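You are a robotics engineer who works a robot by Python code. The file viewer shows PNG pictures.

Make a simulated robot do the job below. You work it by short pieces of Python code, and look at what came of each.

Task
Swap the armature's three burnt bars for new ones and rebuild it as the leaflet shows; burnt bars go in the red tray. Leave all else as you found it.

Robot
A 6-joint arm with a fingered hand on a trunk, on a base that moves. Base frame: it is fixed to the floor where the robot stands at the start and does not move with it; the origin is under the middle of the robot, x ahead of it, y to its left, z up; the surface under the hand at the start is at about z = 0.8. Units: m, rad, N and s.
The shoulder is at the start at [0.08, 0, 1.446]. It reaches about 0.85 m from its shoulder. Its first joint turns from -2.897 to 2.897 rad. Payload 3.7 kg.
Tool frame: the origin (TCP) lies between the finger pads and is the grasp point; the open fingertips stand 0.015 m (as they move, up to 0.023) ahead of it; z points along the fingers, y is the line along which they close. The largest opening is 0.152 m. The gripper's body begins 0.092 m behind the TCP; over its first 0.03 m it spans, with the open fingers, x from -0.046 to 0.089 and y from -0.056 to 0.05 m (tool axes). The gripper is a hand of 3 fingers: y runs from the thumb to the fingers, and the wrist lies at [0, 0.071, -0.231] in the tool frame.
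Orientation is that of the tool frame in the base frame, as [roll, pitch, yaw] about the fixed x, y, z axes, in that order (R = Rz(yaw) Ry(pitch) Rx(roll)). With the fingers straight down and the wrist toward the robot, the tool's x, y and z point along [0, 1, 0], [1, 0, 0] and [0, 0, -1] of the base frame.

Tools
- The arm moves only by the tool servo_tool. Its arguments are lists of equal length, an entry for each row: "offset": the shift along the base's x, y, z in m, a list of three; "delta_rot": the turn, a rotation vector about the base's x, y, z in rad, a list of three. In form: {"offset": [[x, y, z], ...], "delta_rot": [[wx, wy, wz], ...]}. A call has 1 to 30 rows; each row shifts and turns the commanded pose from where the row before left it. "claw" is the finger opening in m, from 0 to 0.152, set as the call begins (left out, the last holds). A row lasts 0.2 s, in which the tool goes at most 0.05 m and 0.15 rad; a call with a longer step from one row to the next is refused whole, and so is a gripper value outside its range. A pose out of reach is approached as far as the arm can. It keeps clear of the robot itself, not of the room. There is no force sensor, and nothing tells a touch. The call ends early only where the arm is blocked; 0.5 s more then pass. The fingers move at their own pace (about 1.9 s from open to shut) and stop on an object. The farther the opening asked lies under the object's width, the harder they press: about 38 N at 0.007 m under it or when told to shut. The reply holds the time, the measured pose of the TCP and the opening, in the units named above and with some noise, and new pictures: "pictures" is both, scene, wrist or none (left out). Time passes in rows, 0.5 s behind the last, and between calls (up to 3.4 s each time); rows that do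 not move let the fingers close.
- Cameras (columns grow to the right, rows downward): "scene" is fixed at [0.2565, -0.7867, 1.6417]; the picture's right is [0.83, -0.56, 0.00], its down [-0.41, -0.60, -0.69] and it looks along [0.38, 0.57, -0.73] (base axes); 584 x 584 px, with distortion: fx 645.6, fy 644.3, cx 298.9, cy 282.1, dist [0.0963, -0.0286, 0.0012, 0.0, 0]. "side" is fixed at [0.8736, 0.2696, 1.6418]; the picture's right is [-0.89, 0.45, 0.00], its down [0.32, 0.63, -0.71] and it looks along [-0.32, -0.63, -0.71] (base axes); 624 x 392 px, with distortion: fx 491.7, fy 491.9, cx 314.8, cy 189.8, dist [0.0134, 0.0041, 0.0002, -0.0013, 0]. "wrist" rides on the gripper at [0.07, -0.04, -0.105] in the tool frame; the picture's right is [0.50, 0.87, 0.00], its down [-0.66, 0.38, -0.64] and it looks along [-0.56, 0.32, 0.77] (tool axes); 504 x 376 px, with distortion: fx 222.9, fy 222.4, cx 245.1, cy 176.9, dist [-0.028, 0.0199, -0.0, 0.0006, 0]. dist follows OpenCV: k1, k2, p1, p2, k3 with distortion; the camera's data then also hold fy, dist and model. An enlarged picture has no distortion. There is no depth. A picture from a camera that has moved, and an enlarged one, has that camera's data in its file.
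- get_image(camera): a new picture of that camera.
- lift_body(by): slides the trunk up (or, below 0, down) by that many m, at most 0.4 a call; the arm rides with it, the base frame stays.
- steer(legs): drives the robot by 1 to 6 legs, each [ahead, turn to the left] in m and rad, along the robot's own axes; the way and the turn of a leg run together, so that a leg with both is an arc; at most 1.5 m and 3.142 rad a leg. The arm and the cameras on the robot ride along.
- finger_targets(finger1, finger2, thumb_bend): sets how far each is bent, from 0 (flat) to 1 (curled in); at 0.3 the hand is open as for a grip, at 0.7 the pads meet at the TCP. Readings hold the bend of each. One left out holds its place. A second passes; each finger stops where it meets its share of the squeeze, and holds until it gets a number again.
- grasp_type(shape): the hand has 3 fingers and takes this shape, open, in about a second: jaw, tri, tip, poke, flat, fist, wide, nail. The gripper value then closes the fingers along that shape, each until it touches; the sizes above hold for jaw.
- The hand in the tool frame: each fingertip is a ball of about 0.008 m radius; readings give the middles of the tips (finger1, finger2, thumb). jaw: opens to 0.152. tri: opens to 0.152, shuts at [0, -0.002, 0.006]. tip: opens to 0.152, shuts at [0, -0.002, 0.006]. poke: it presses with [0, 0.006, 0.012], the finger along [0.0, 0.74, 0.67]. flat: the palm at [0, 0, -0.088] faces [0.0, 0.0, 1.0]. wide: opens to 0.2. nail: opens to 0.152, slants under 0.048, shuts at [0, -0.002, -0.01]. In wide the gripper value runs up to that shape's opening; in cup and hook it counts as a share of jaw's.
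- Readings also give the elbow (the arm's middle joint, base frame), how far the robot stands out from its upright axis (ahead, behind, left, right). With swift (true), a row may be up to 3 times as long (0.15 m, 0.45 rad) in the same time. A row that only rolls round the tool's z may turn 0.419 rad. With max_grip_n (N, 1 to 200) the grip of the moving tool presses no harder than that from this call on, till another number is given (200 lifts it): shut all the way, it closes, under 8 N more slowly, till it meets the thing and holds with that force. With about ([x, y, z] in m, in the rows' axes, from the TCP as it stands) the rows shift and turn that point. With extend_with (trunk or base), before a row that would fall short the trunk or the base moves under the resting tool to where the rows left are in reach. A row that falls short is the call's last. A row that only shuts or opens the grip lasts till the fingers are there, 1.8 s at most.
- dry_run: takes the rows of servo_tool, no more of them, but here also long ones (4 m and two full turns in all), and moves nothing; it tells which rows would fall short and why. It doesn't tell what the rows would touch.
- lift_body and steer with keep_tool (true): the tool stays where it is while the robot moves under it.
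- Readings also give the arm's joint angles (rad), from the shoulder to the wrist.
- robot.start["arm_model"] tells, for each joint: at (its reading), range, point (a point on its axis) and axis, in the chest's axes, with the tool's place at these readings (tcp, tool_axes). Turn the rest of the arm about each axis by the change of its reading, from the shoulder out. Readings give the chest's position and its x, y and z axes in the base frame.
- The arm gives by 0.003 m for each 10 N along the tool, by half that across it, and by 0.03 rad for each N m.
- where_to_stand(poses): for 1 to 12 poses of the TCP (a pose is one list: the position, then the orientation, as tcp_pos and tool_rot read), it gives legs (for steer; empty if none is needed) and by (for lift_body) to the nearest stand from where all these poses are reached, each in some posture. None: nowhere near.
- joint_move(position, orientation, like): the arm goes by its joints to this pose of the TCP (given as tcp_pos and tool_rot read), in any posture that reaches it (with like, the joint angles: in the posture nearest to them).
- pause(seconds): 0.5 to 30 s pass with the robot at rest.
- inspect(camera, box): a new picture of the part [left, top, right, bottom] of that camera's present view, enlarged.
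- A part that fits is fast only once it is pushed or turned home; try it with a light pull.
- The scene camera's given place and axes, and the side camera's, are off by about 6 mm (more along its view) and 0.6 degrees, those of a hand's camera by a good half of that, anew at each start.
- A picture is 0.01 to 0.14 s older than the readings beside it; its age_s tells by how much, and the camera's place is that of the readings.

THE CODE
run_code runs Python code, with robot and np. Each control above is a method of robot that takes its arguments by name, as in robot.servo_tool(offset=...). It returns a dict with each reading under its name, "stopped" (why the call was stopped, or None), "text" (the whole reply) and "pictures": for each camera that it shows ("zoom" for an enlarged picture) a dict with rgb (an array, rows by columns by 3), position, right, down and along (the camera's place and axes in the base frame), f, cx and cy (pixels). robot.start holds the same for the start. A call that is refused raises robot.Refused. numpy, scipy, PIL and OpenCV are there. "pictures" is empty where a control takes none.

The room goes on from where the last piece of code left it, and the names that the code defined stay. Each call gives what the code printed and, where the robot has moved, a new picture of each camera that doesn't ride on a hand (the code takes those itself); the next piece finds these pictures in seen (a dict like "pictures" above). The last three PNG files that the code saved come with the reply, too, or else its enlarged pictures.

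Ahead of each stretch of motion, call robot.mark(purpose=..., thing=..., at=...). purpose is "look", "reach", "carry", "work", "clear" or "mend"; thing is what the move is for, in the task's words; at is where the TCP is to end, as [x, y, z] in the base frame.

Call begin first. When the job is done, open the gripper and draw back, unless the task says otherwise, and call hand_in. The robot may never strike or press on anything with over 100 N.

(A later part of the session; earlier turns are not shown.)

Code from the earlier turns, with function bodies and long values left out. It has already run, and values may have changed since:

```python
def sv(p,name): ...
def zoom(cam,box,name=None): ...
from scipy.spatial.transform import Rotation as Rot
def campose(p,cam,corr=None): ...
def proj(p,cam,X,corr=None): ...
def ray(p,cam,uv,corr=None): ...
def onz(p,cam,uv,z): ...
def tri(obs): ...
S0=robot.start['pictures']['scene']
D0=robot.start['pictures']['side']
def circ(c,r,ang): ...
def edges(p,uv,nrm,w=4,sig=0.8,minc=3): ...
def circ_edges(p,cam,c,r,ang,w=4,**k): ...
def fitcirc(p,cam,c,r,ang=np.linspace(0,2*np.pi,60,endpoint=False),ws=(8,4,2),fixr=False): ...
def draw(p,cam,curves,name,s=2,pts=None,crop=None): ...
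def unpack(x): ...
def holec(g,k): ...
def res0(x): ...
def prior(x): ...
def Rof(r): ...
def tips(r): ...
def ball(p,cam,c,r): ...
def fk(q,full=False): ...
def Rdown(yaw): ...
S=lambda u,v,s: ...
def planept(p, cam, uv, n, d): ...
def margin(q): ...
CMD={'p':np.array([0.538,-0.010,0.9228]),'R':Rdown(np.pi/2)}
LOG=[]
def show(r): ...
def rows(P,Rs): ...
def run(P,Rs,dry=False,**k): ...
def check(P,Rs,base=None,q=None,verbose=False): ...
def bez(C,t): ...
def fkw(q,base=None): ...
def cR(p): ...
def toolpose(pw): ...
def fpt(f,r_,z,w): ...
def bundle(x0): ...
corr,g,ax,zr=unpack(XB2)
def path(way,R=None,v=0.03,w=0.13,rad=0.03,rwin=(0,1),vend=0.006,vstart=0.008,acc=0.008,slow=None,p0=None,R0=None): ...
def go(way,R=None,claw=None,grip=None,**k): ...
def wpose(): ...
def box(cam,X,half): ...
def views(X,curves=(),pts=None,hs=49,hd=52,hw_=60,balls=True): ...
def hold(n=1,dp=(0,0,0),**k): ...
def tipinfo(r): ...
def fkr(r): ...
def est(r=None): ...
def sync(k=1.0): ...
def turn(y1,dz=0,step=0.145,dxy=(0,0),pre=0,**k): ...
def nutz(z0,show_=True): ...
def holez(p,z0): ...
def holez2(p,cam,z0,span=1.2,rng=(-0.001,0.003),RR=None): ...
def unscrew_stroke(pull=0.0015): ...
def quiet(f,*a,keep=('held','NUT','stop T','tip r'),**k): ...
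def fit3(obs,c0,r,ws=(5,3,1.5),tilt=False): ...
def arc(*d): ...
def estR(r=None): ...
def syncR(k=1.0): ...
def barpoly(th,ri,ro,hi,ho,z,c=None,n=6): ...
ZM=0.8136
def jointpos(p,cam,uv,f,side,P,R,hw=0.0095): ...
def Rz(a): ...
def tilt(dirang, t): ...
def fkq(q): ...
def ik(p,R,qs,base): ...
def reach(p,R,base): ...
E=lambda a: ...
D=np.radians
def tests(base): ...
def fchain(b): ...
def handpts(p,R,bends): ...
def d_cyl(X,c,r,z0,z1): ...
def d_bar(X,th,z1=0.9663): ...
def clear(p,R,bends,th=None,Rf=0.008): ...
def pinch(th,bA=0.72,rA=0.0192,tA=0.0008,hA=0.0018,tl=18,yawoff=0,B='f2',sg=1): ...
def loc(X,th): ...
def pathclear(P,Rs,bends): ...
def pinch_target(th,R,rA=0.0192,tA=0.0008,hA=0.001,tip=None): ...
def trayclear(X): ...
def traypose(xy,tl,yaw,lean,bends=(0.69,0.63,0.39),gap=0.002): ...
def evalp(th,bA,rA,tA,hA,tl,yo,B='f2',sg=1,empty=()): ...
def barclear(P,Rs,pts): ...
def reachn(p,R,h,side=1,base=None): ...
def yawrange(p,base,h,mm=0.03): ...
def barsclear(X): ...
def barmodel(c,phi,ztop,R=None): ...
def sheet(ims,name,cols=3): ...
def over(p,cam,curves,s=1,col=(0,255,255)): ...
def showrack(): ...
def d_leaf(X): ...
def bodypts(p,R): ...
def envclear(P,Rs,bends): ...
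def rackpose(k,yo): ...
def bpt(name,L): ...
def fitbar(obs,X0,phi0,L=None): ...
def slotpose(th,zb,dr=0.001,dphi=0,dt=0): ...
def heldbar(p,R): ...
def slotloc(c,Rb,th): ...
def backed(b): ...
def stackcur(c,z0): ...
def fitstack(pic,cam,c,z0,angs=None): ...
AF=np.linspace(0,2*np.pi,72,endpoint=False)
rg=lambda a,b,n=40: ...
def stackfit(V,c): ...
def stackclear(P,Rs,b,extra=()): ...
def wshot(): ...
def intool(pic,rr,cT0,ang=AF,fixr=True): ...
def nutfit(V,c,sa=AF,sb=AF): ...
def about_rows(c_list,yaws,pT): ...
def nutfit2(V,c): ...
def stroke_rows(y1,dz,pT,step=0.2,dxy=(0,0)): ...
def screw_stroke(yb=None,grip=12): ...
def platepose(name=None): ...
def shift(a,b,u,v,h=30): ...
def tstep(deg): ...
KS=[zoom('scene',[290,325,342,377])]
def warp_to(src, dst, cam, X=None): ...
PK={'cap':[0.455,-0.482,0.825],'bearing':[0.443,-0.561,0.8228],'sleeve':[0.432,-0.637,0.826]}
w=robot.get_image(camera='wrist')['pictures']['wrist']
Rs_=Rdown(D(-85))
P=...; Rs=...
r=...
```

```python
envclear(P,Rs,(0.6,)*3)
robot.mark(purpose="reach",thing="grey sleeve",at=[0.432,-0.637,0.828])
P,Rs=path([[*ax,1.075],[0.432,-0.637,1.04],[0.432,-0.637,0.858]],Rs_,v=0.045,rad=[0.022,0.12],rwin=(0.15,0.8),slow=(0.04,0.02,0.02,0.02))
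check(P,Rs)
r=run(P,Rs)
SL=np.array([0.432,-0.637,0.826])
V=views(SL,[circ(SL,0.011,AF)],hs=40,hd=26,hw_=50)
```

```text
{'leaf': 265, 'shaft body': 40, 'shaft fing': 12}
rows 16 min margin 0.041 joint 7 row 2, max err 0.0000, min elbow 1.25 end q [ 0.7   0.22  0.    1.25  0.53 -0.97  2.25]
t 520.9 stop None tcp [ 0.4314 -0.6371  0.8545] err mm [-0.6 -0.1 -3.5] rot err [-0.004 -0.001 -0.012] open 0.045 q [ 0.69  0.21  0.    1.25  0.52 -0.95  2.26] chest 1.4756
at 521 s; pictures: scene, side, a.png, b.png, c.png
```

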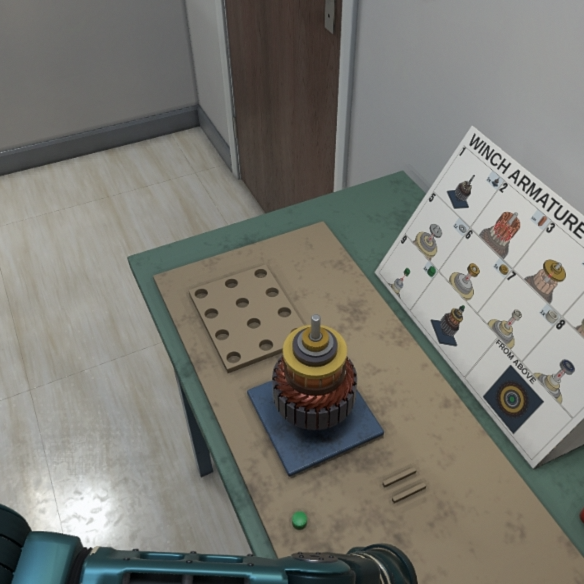

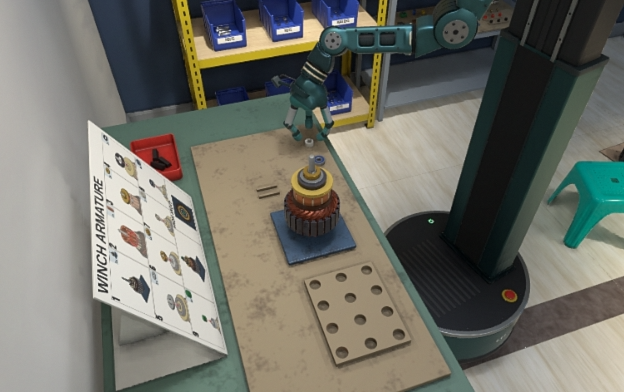

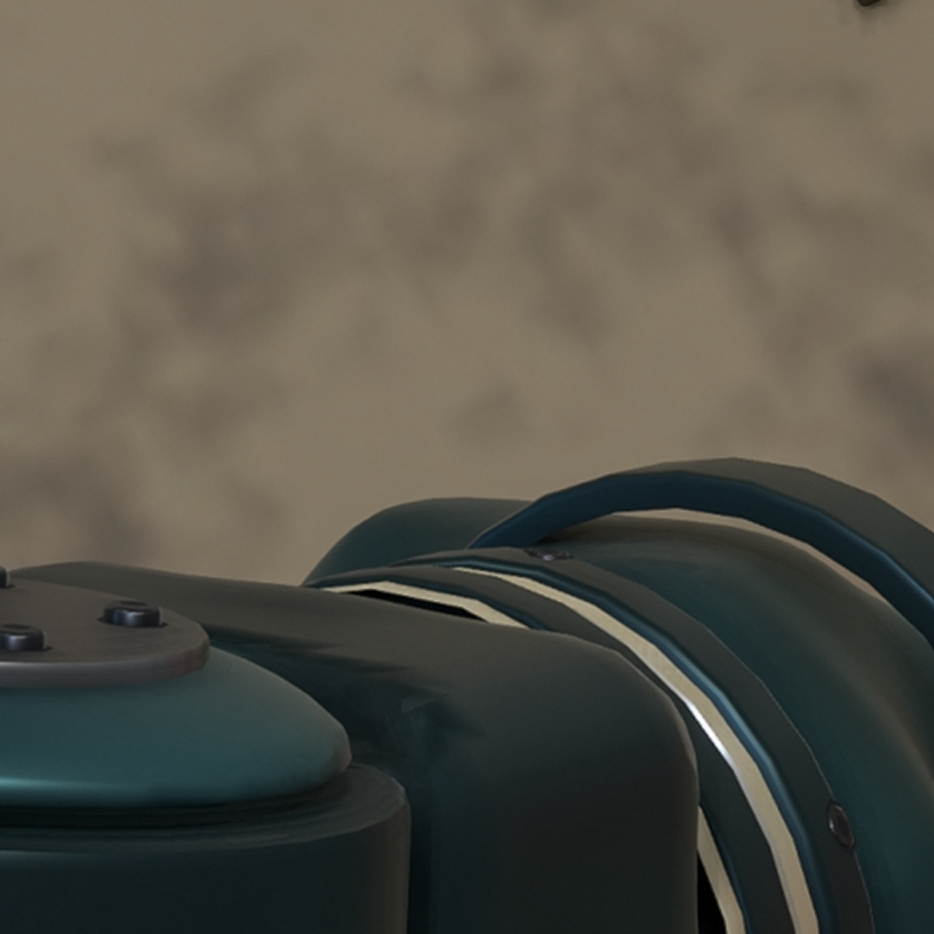

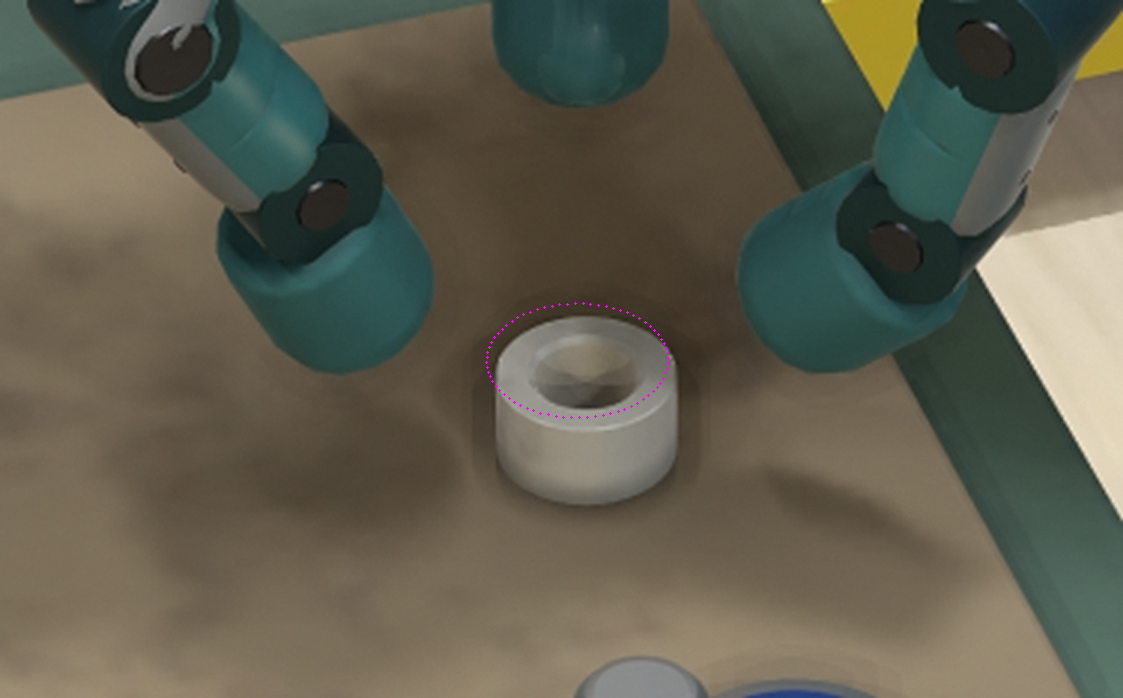

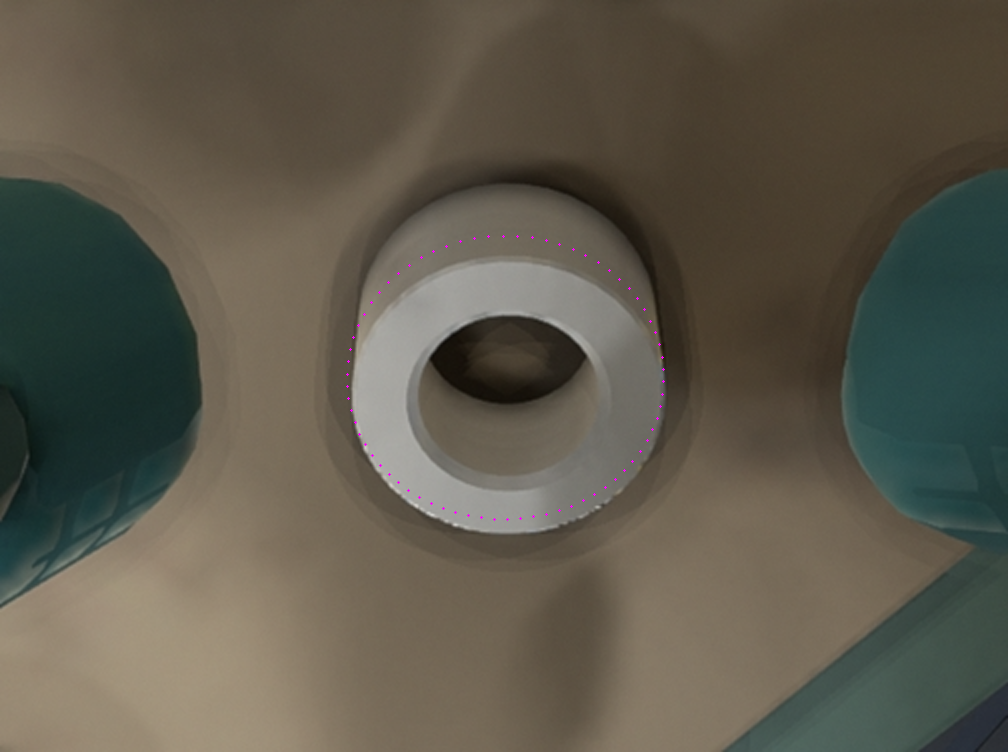

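```python
c,e=fit3([(V['side'],'side',AF),(V['wrist'],'wrist',AF)],[0.4316,-0.6355,0.8255],0.0109,ws=(8,4,2)); print(c,e)
for cam in('side','wrist'):
    print(cam,fitcirc(V[cam],cam,c,0.0109,ws=(4,2)))
print('bore',fitcirc(V['wrist'],'wrist',c,0.0071,ws=(4,2)), fitcirc(V['wrist'],'wrist',c-[0,0,0.0008],0.0063,ws=(3,2)))
draw(V['wrist'],'wrist',[circ(c,0.0109,AF),circ(c,0.0071,AF),circ(c-[0,0,0.0008],0.0063,AF),circ([c[0],c[1],ZM],0.011,AF),circ([c[0],c[1],ZM],0.0063,AF)],'c.png',2)
draw(V['side'],'side',[circ(c,0.0109,AF),circ([c[0],c[1],ZM],0.011,AF)],'b.png',1.8)
print(est(),CMD['p'], Rot.from_matrix(estR()@CMD['R'].T).as_rotvec())
```

```text
[ 0.4308 -0.6354  0.8249] 0.5581156972031652
side (array([ 0.4316, -0.6354,  0.8249]), np.float64(0.011017065292239938), np.float64(0.11914061342706692), 58)
wrist (array([ 0.4307, -0.6355,  0.8249]), np.float64(0.011010184089018847), np.float64(0.14214579978169944), 48)
bore (array([ 0.4307, -0.6351,  0.8249]), np.float64(0.006971410281134316), np.float64(0.32317447823339207), 44) (array([ 0.4306, -0.6354,  0.8241]), np.float64(0.006383061005650308), np.float64(0.09211006316562127), 59)
[ 0.4311 -0.6364  0.8561] [ 0.432 -0.637  0.858] [-0.0034  0.0004 -0.0136]
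at 521 s; pictures: c.png, b.png
```

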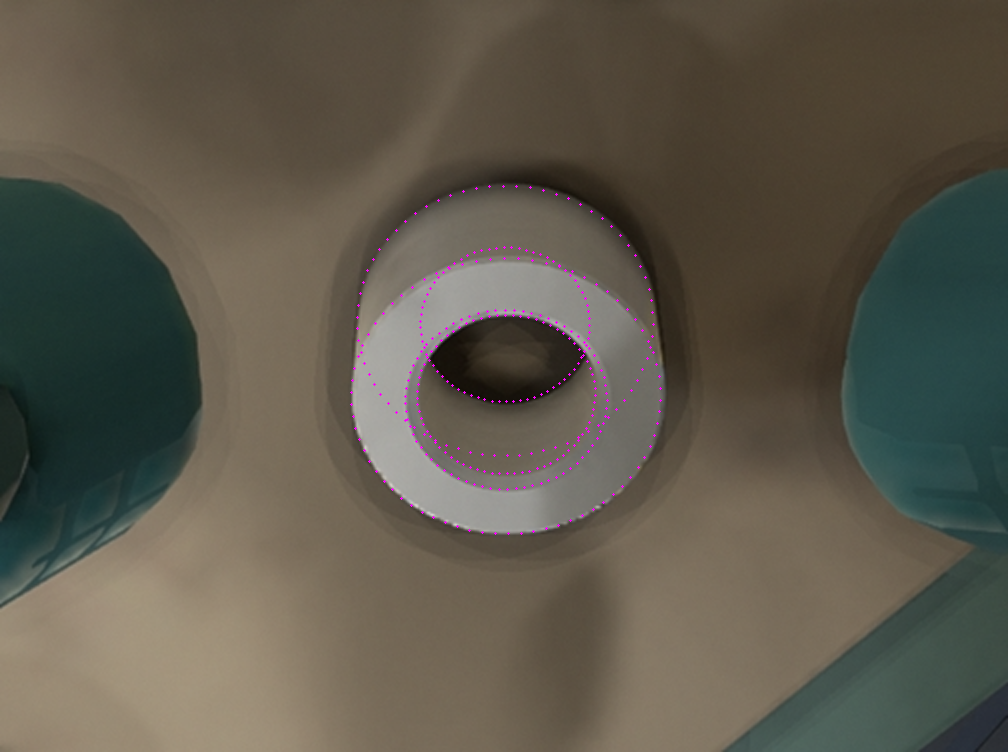

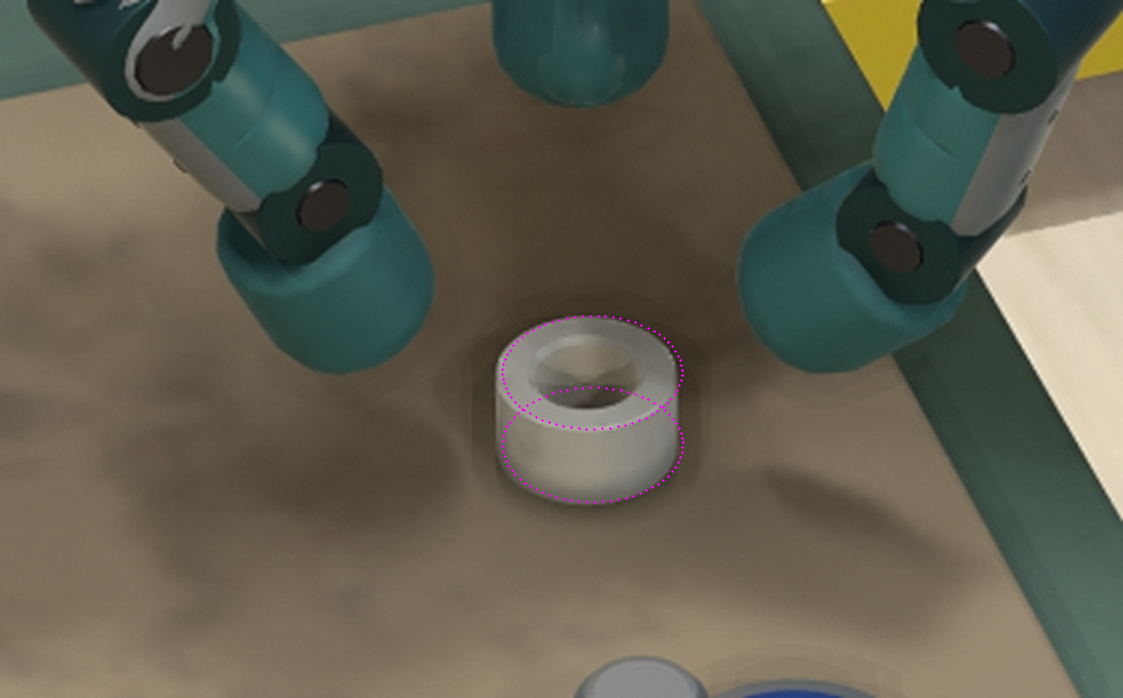

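```python
SL=np.array([0.4309,-0.6354,0.8252])
sync(0.6)
tgt=np.array([SL[0]+0.0005,SL[1],0.8280])
P,Rs=path([tgt],v=0.014,vend=0.003,acc=0.005); check(P,Rs)
r=run(P,Rs,claw=0.034); tipinfo(r); print(est())
V=views(SL,[circ(SL,0.011,AF)],hs=40,hd=26,hw_=50)
```

```text
sync mm [-0.5  0.4 -1.2]
rows 4 min margin 0.776 joint 7 row 0, max err 0.0000, min elbow 1.09 end q [ 0.7   0.25  0.    1.09  0.58 -0.85  2.16]
t 522.1 stop None tcp [ 0.4305 -0.6353  0.8282] err mm [-0.9  0.1  0.2] rot err [-0.004 -0.001 -0.012] open 0.0351 q [ 0.69  0.24  0.    1.1   0.57 -0.85  2.18] chest 1.4761
tip r [26.  24.9 25.8] z [5.8 5.3 6. ] centre(tool) mm [ 0.6 -0.2] base [ 0.3 -0.6  0. ] dia 35.2 bend [0.61, 0.61, 0.61]
[ 0.4302 -0.6355  0.829 ]
at 522 s; pictures: scene, side, a.png, b.png, c.png
```

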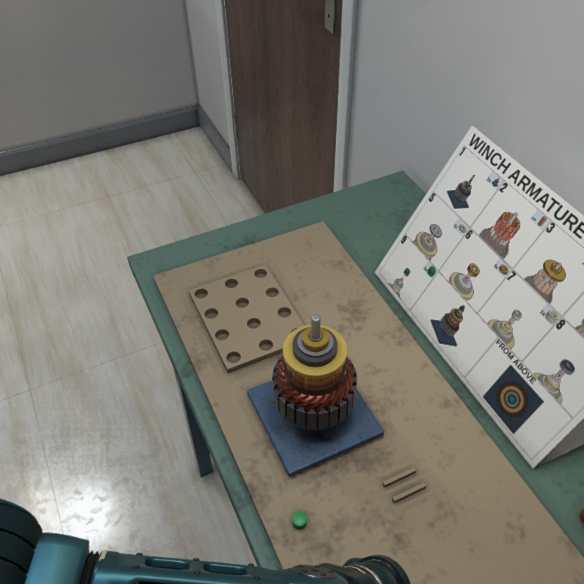

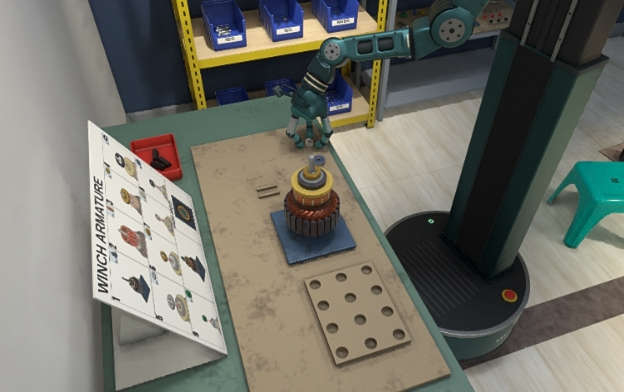

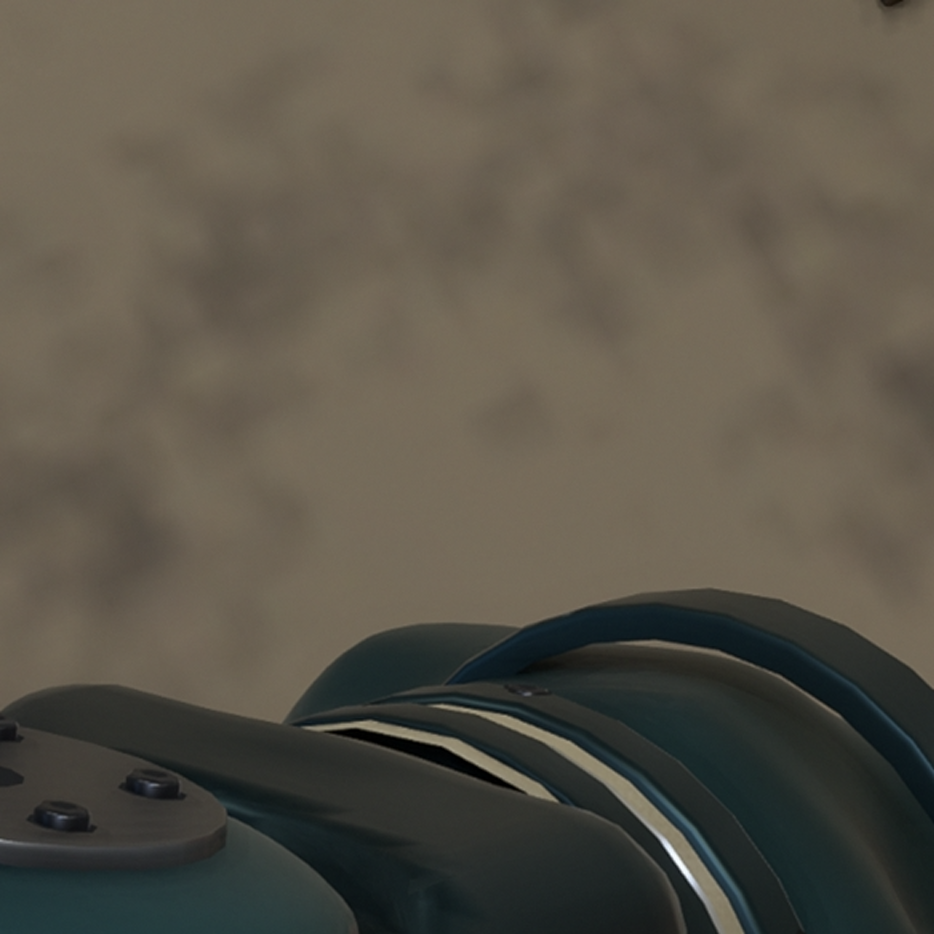

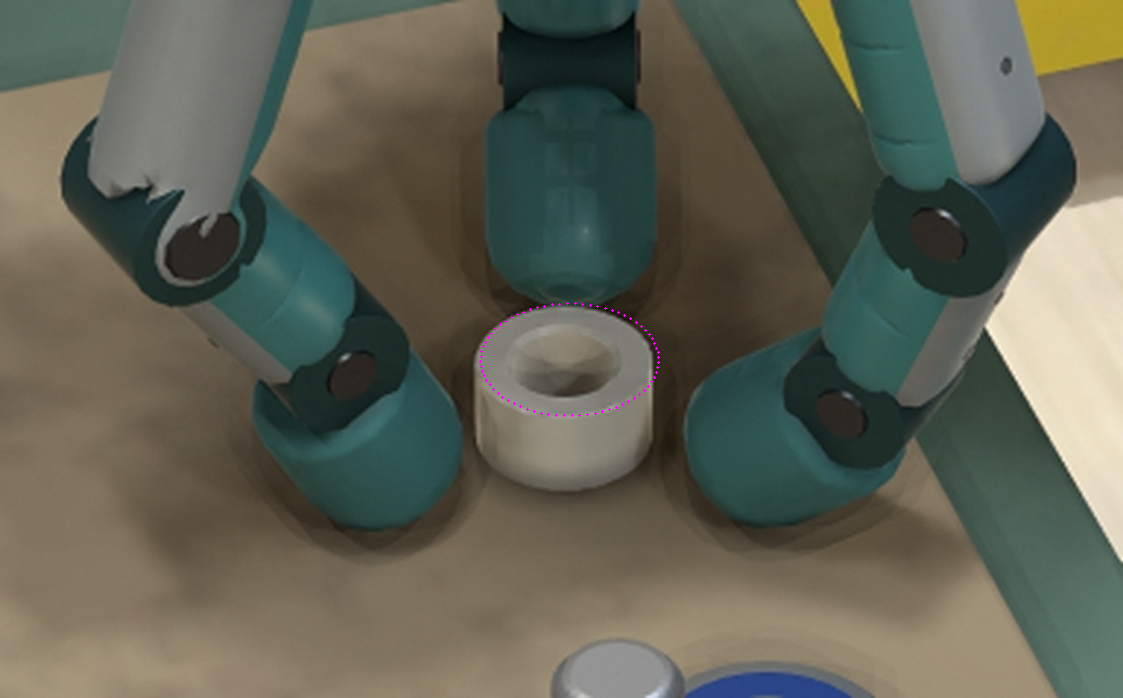

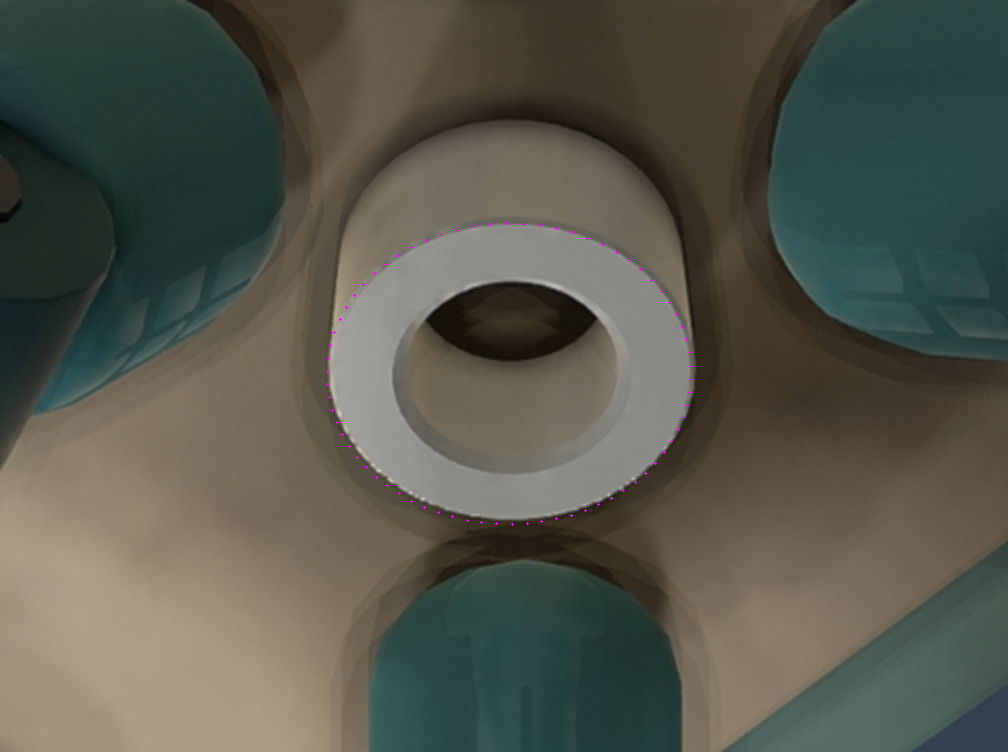

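```python
r=hold(2,dp=(0.0006,0.0,-0.0014),claw=0.0,max_grip_n=8); tipinfo(r); print(est())
z=zoom('wrist',box('wrist',SL,50),'c.png'); zoom('side',box('side',SL,26),'b.png')
print(intool(z,0.011,np.array([0,0,0.003])))
```

```text
t 523.0 stop None tcp [ 0.4307 -0.6358  0.8273] err mm [-1.3 -0.4  0.7] rot err [-0.004 -0.001 -0.012] open 0.0155 q [ 0.69  0.24  0.    1.09  0.57 -0.84  2.18] chest 1.476
tip r [18.7 18.5 17.4] z [6.9 6.1 6.7] centre(tool) mm [0.1 0.8] base [-0.8 -0.2 -0. ] dia 20.4 bend [0.64, 0.64, 0.66]
[ 0.4313 -0.6355  0.8282]
(array([-0.0013,  0.0017,  0.0062]), np.float64(0.32528033451032545))
at 523 s; pictures: scene, side, c.png, b.png
```

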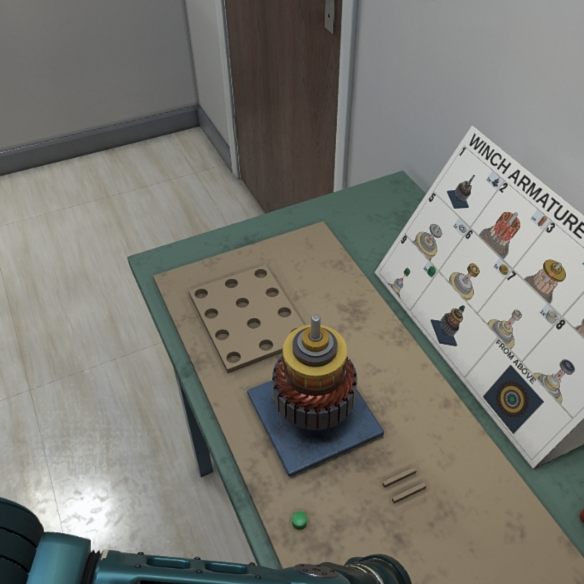

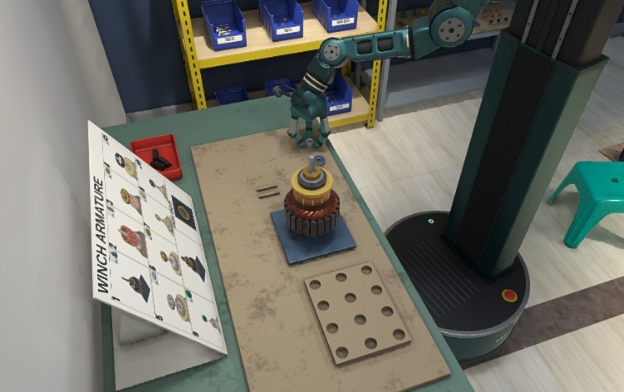

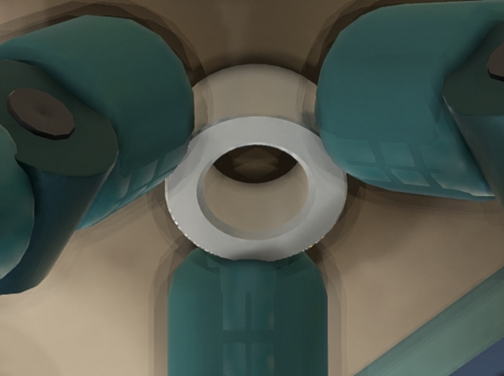

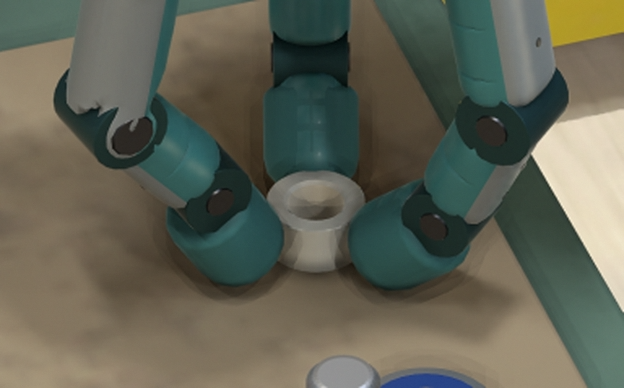

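```python
robot.mark(purpose="carry",thing="grey sleeve",at=[0.5605,-0.3627,1.011])
WB=box('wrist',SL,50); Z0=zoom('wrist',WB)
P,Rs=path([CMD['p']+[0,0,0.03]],v=0.012,vstart=0.003,vend=0.01,acc=0.004)
r=run(P,Rs); tipinfo(r); print(est())
Z1=zoom('wrist',WB); sheet([Z0['rgb'],Z1['rgb']],'c.png',2)
zz=zoom('side',box('side',SL+[0,0,0.03],26),'b.png')
print(intool(Z1,0.00635,np.array([0,0.0008,0.0035])))
```

```text
t 524.4 stop None tcp [ 0.4297 -0.6362  0.8564] err mm [-2.3 -0.8 -0.2] rot err [-0.004 -0.001 -0.014] open 0.0171 q [ 0.7   0.21  0.    1.25  0.52 -0.96  2.26] chest 1.4759
tip r [17.7 17.  15.9] z [6.1 5.5 6.1] centre(tool) mm [0.4 0.9] base [-0.9 -0.4  0. ] dia 17.7 bend [0.65, 0.66, 0.65]
[ 0.4307 -0.6364  0.8567]
(array([0.0004, 0.0005, 0.0035]), np.float64(0.2276551804298913))
at 524 s; pictures: scene, side, c.png, b.png
```

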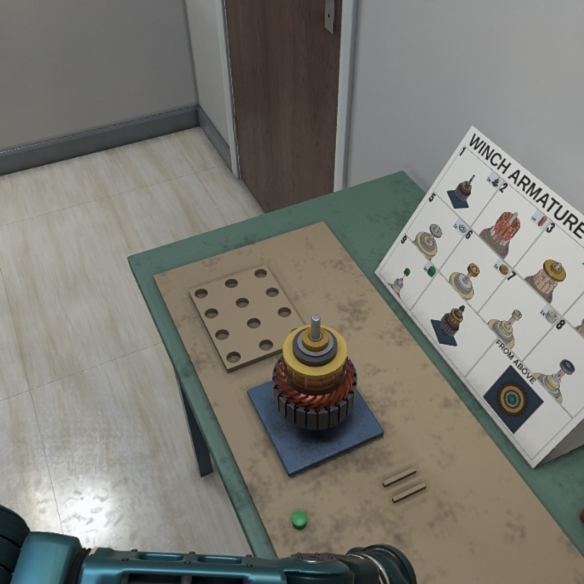

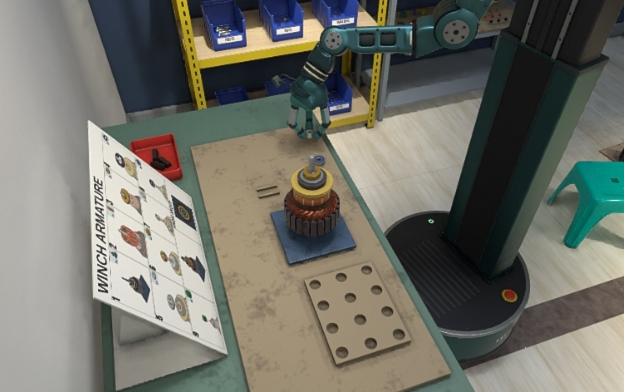

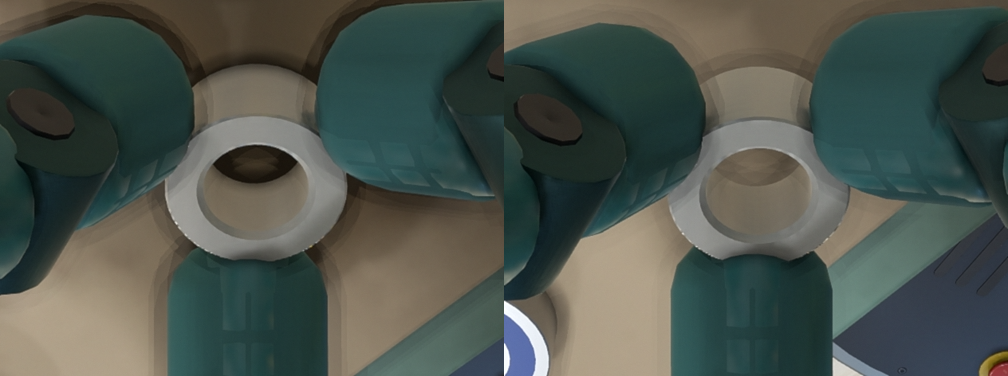

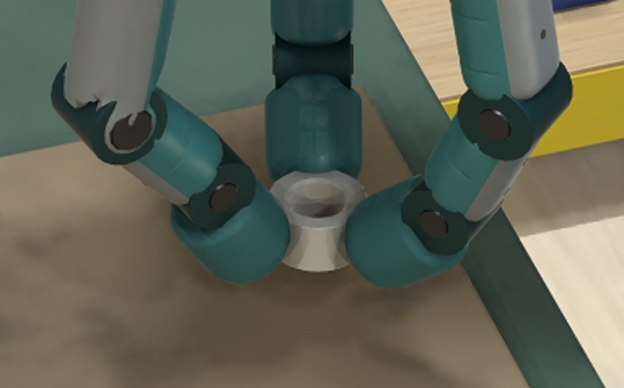

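```python
RH_=Rdown(D(-58))
hov=np.array([ax[0]+0.0008,ax[1],1.0525])
P,Rs=path([[0.432,-0.637,1.05],[hov[0],hov[1],1.078],hov],RH_,v=0.042,rad=[0.12,0.022],rwin=(0.15,0.85),slow=(0.0,0.02,0.02,0.012),vstart=0.012,vend=0.004)
check(P,Rs); envclear(P,Rs,(0.65,)*3); print(np.round(P,3))
r=run(P,Rs); tipinfo(r); print(est())
X=np.array([*ax,1.042]); V=views(X,[],hs=26,hd=26,hw_=50)
```

```text
rows 16 min margin 0.276 joint 7 row 13, max err 0.0000, min elbow 1.32 end q [ 0.01  0.49  0.    1.57  0.31 -1.43  2.71]
{'leaf': 278, 'shaft body': 81, 'shaft fing': 9}
[[ 0.432 -0.636  0.872]
 [ 0.432 -0.636  0.895]
 [ 0.432 -0.636  0.925]
 [ 0.433 -0.634  0.962]
 [ 0.438 -0.623  1.001]
 [ 0.449 -0.6    1.032]
 [ 0.464 -0.568  1.052]
 [ 0.481 -0.533  1.06 ]
 [ 0.498 -0.496  1.064]
 [ 0.516 -0.459  1.068]
 [ 0.532 -0.426  1.072]
 [ 0.544 -0.399  1.074]
 [ 0.554 -0.379  1.076]
 [ 0.559 -0.367  1.071]
 [ 0.561 -0.363  1.06 ]
 [ 0.561 -0.363  1.052]]
t 527.9 stop None tcp [ 0.5623 -0.3644  1.0526] err mm [ 1.  -1.7  0.1] rot err [-0.001 -0.002 -0.011] open 0.0171 q [ 0.01  0.49  0.    1.57  0.3  -1.42  2.72] chest 1.4757
tip r [16.5 16.2 15.9] z [5.7 6.1 6.1] centre(tool) mm [0.2 0.3] base [-0.1 -0.3 -0. ] dia 16.4 bend [0.65, 0.66, 0.65]
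[ 0.5622 -0.3641  1.0529]
at 528 s; pictures: scene, side, a.png, b.png, c.png
```

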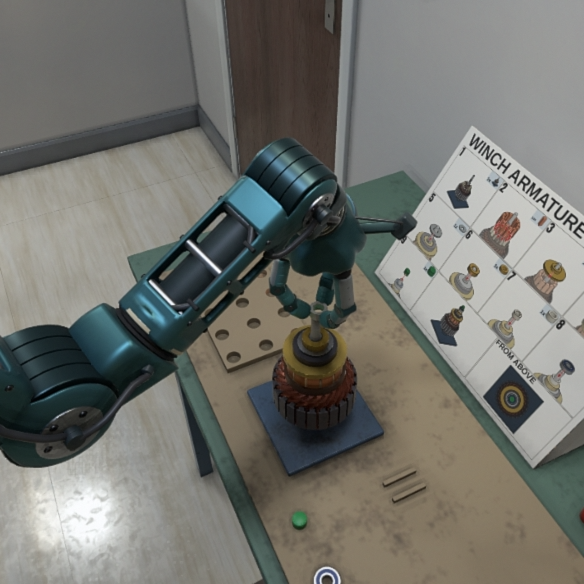

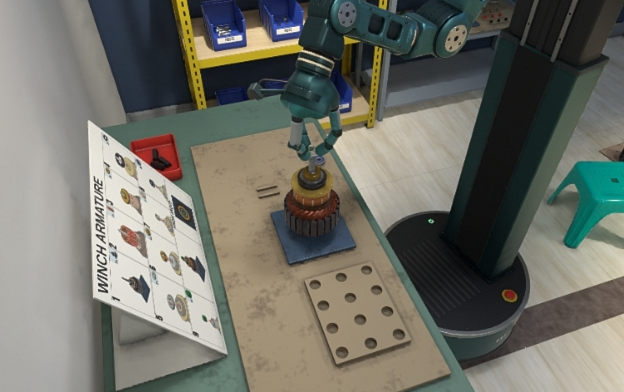

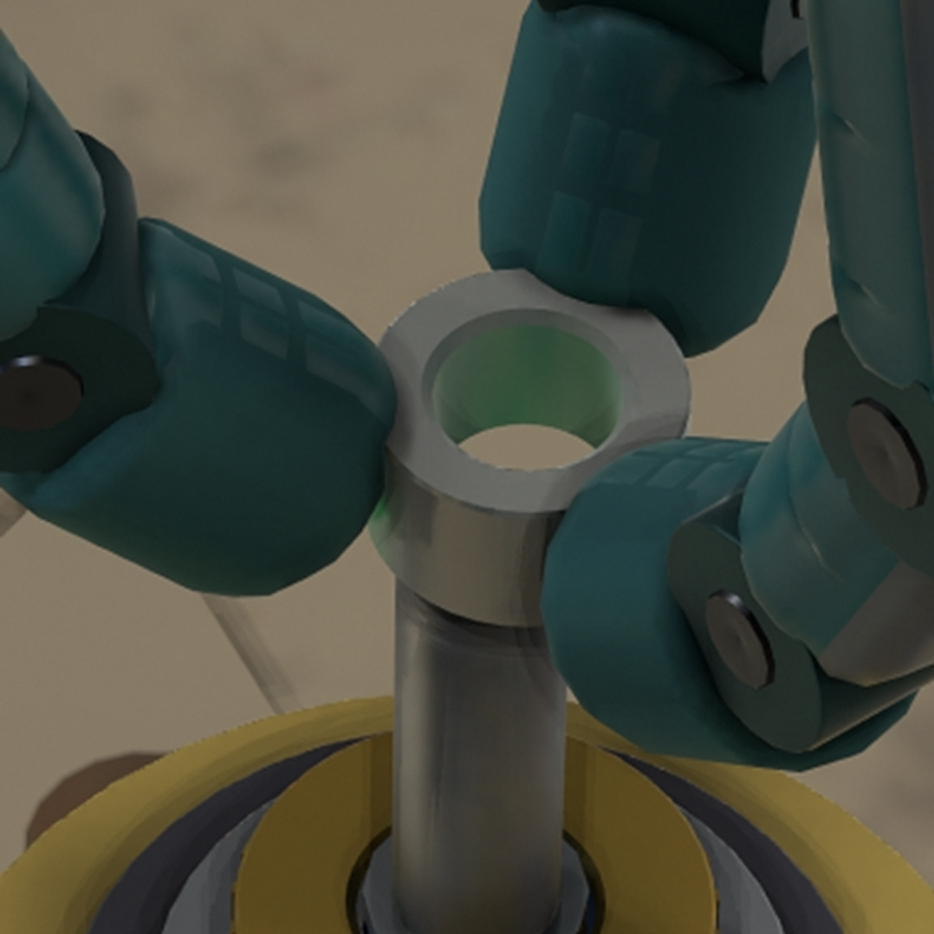

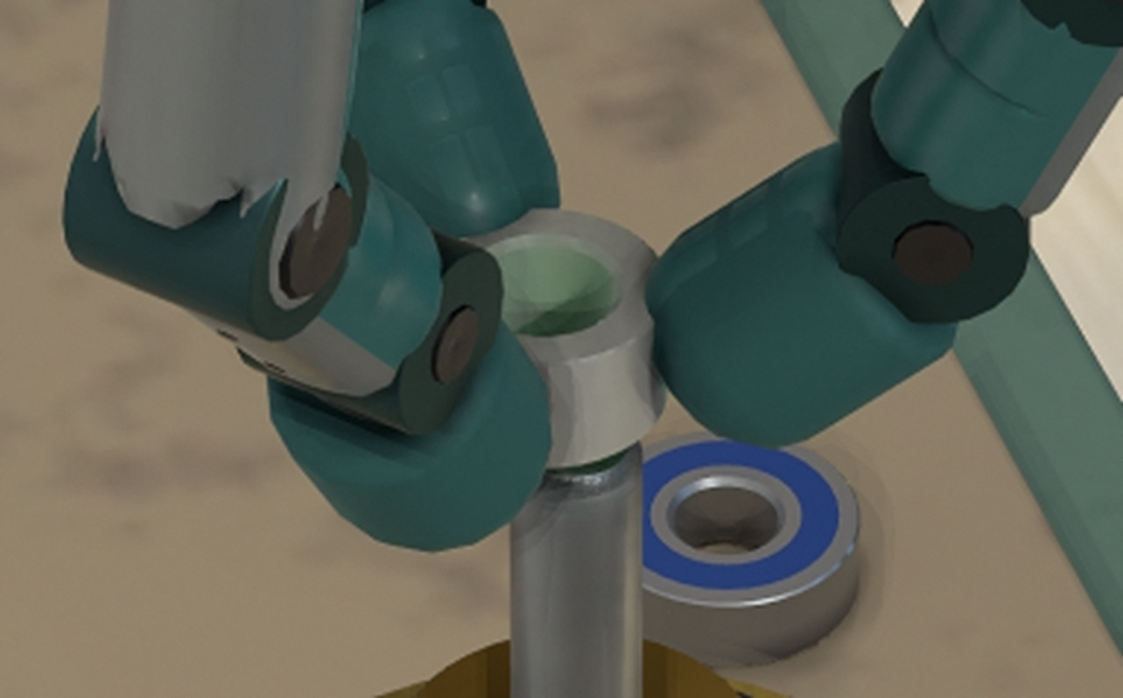

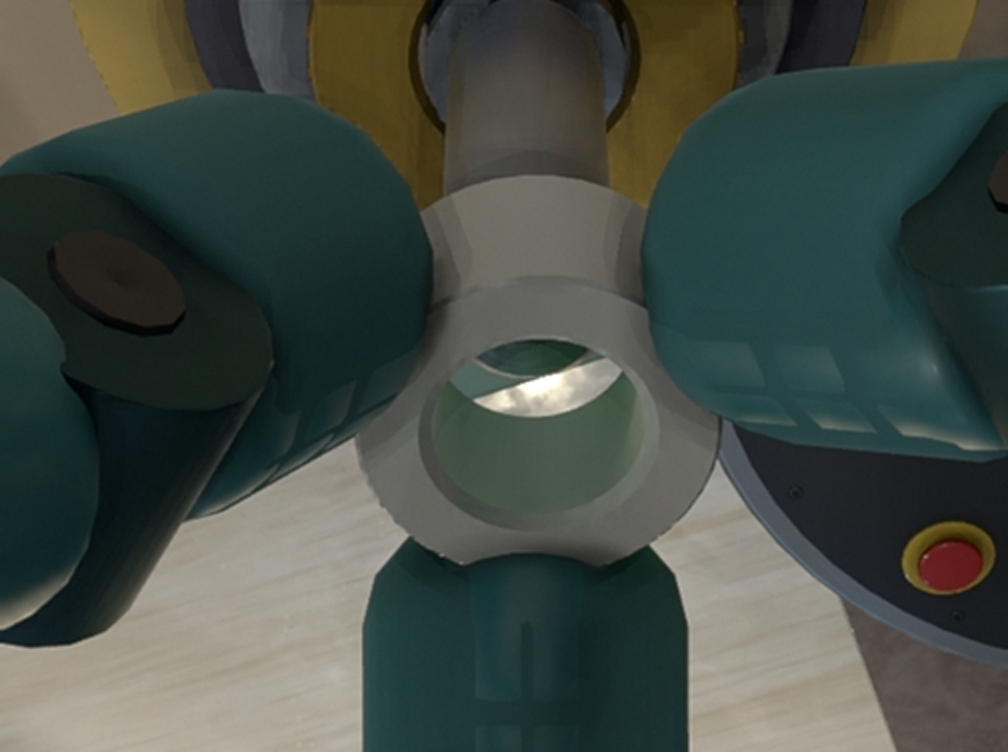

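```python
def ringfit(V,c0,ro,ri,h,angs_out,angs_in=None,ws=(8,4,2)):
    obs=[]
    for cam in('scene','side'):
        if cam in angs_out and len(angs_out[cam]): obs.append((V[cam],cam,angs_out[cam],ro))
        if angs_in and cam in angs_in: obs.append((V[cam],cam,angs_in[cam],ri))
    return fit3(obs,c0,ro,ws=ws)
c0=est()-[0,0,0.003]
# scene: outer rim visible in the gaps between the pads (pads at yaw-30, yaw-150, yaw+90)
gaps=np.concatenate([rg(-58+30-22,-58+30+22,10),rg(-58+150-22,-58+150+22,10),rg(-58-90-22,-58-90+22,10)])
c,e=fit3([(V['scene'],'scene',gaps,0.0109),(V['side'],'side',np.concatenate([rg(70,114,10),rg(-170,-126,10)]),0.0109)],c0,0.0109,ws=(10,5,2)); print(c,e,(c[:2]-ax)*1e3)
for cam,nm,s in(('scene','a.png',1.6),('side','b.png',1.8),('wrist','c.png',2)):
    draw(V[cam],cam,[circ(c,0.0109,AF),circ(c,0.0071,AF),circ(c-[0,0,0.012],0.011,AF),circ(c-[0,0,0.012],0.00635,AF),circ([*ax,1.031],0.006,AF),circ([*ax,1.0],0.006,AF)],nm,s)
```

```text
[ 0.5629 -0.3641  1.0502] 0.2402841439560668 [ 2.3546 -1.4724]
at 528 s; pictures: a.png, b.png, c.png
```

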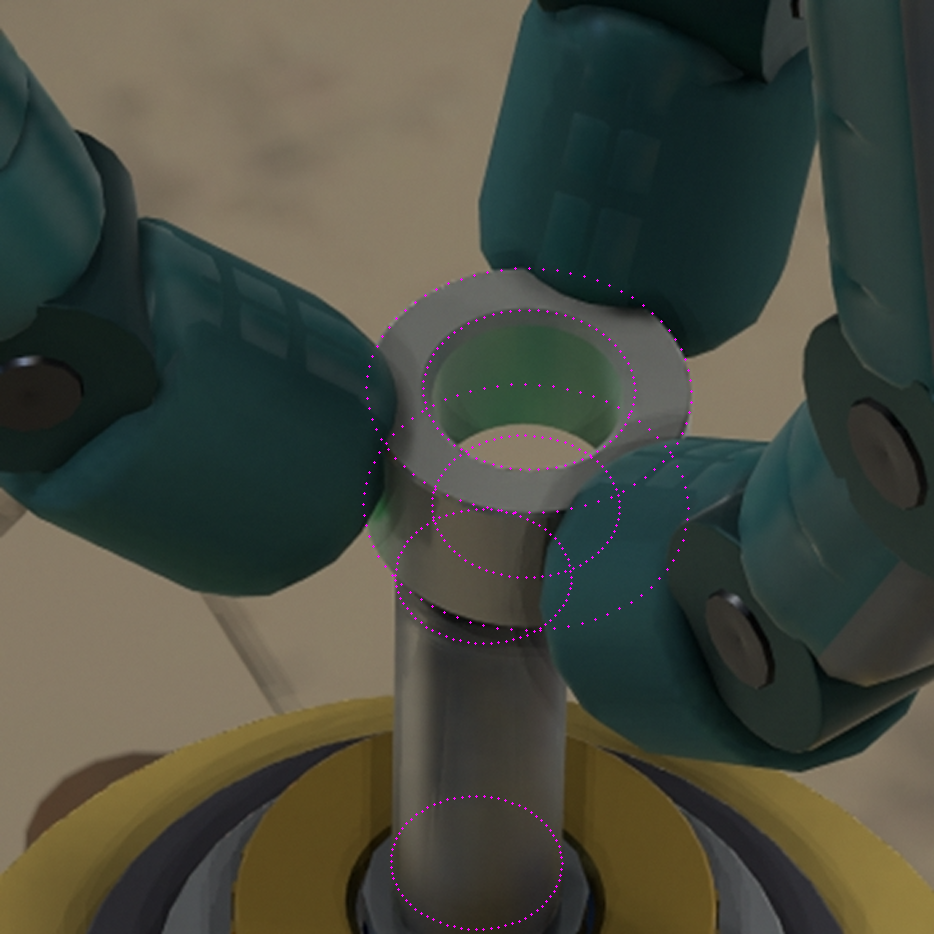

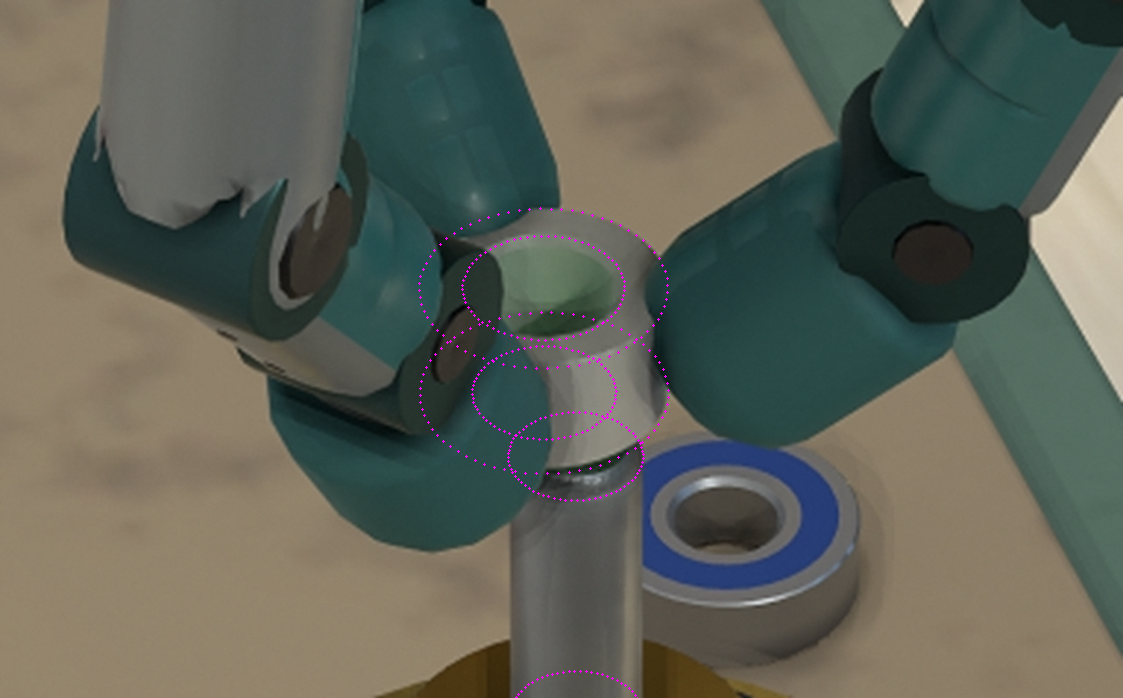

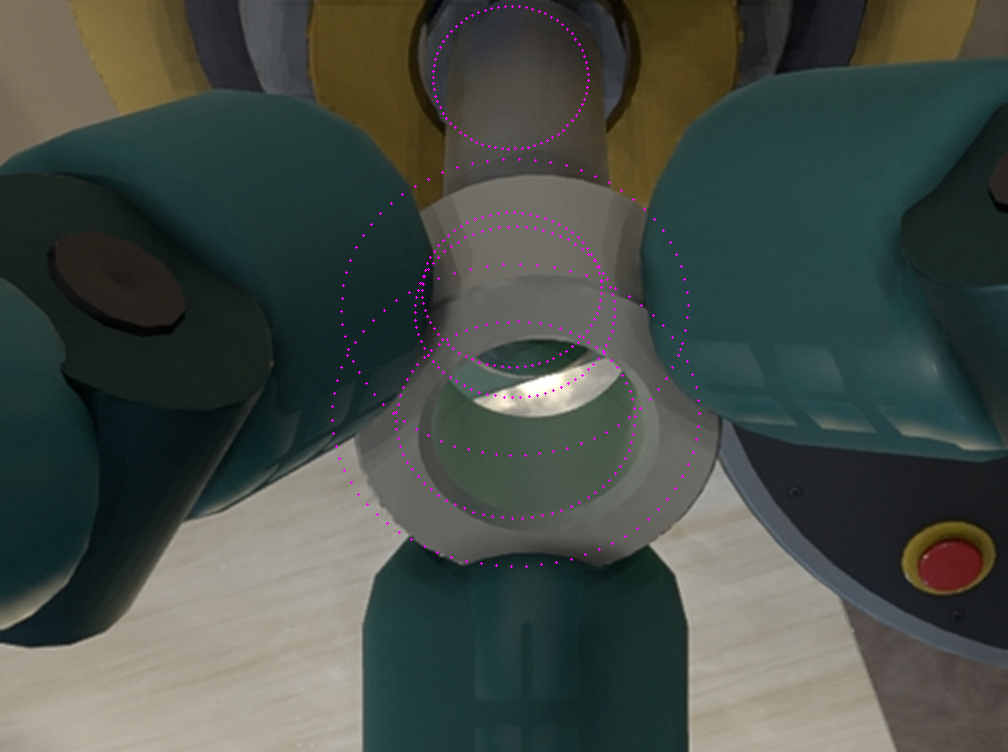

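```python
def slmeas(c0,yaw=-58,ro=0.0109,show_=True,h=0.012):
    global V
    X=np.array([*ax,c0[2]-0.008]); V={cam:zoom(cam,box(cam,X,26)) for cam in('scene','side')}
    g=np.concatenate([rg(yaw+30-20,yaw+30+20,10),rg(yaw+150-20,yaw+150+20,10),rg(yaw-90-20,yaw-90+20,10)])
    c,e=fit3([(V['scene'],'scene',g,ro),(V['side'],'side',np.concatenate([rg(yaw+130,yaw+170,10),rg(yaw-110,yaw-70,10)]),ro)],c0,ro,ws=(10,5,2))
    print('top centre',c,'res',round(e,2),'off mm',((c[:2]-ax)*1e3).round(2))
    if show_:
        for cam,nm,s in(('scene','a.png',1.4),('side','b.png',1.5)):
            draw(V[cam],cam,[circ(c,ro,AF),circ(c-[0,0,h],ro,AF)],nm,s)
    return c
d=np.r_[-0.85*(c[:2]-ax),-0.004]
r=run([CMD['p']+d*f for f in(0.5,0.9,1)],[CMD['R']]*3); e_=est(); print(e_)
c=slmeas(e_+[0.0007,0,-0.0027])
```

```text
t 528.9 stop None tcp [ 0.56   -0.3639  1.0487] err mm [ 0.7 -2.5  0.2] rot err [ 0.    -0.004 -0.011] open 0.0171 q [ 0.01  0.48  0.    1.57  0.3  -1.41  2.72] chest 1.4757
[ 0.5604 -0.3635  1.0491]
top centre [ 0.5602 -0.3638  1.0464] res 0.3 off mm [-0.32 -1.11]
at 529 s; pictures: scene, side, a.png, b.png
```

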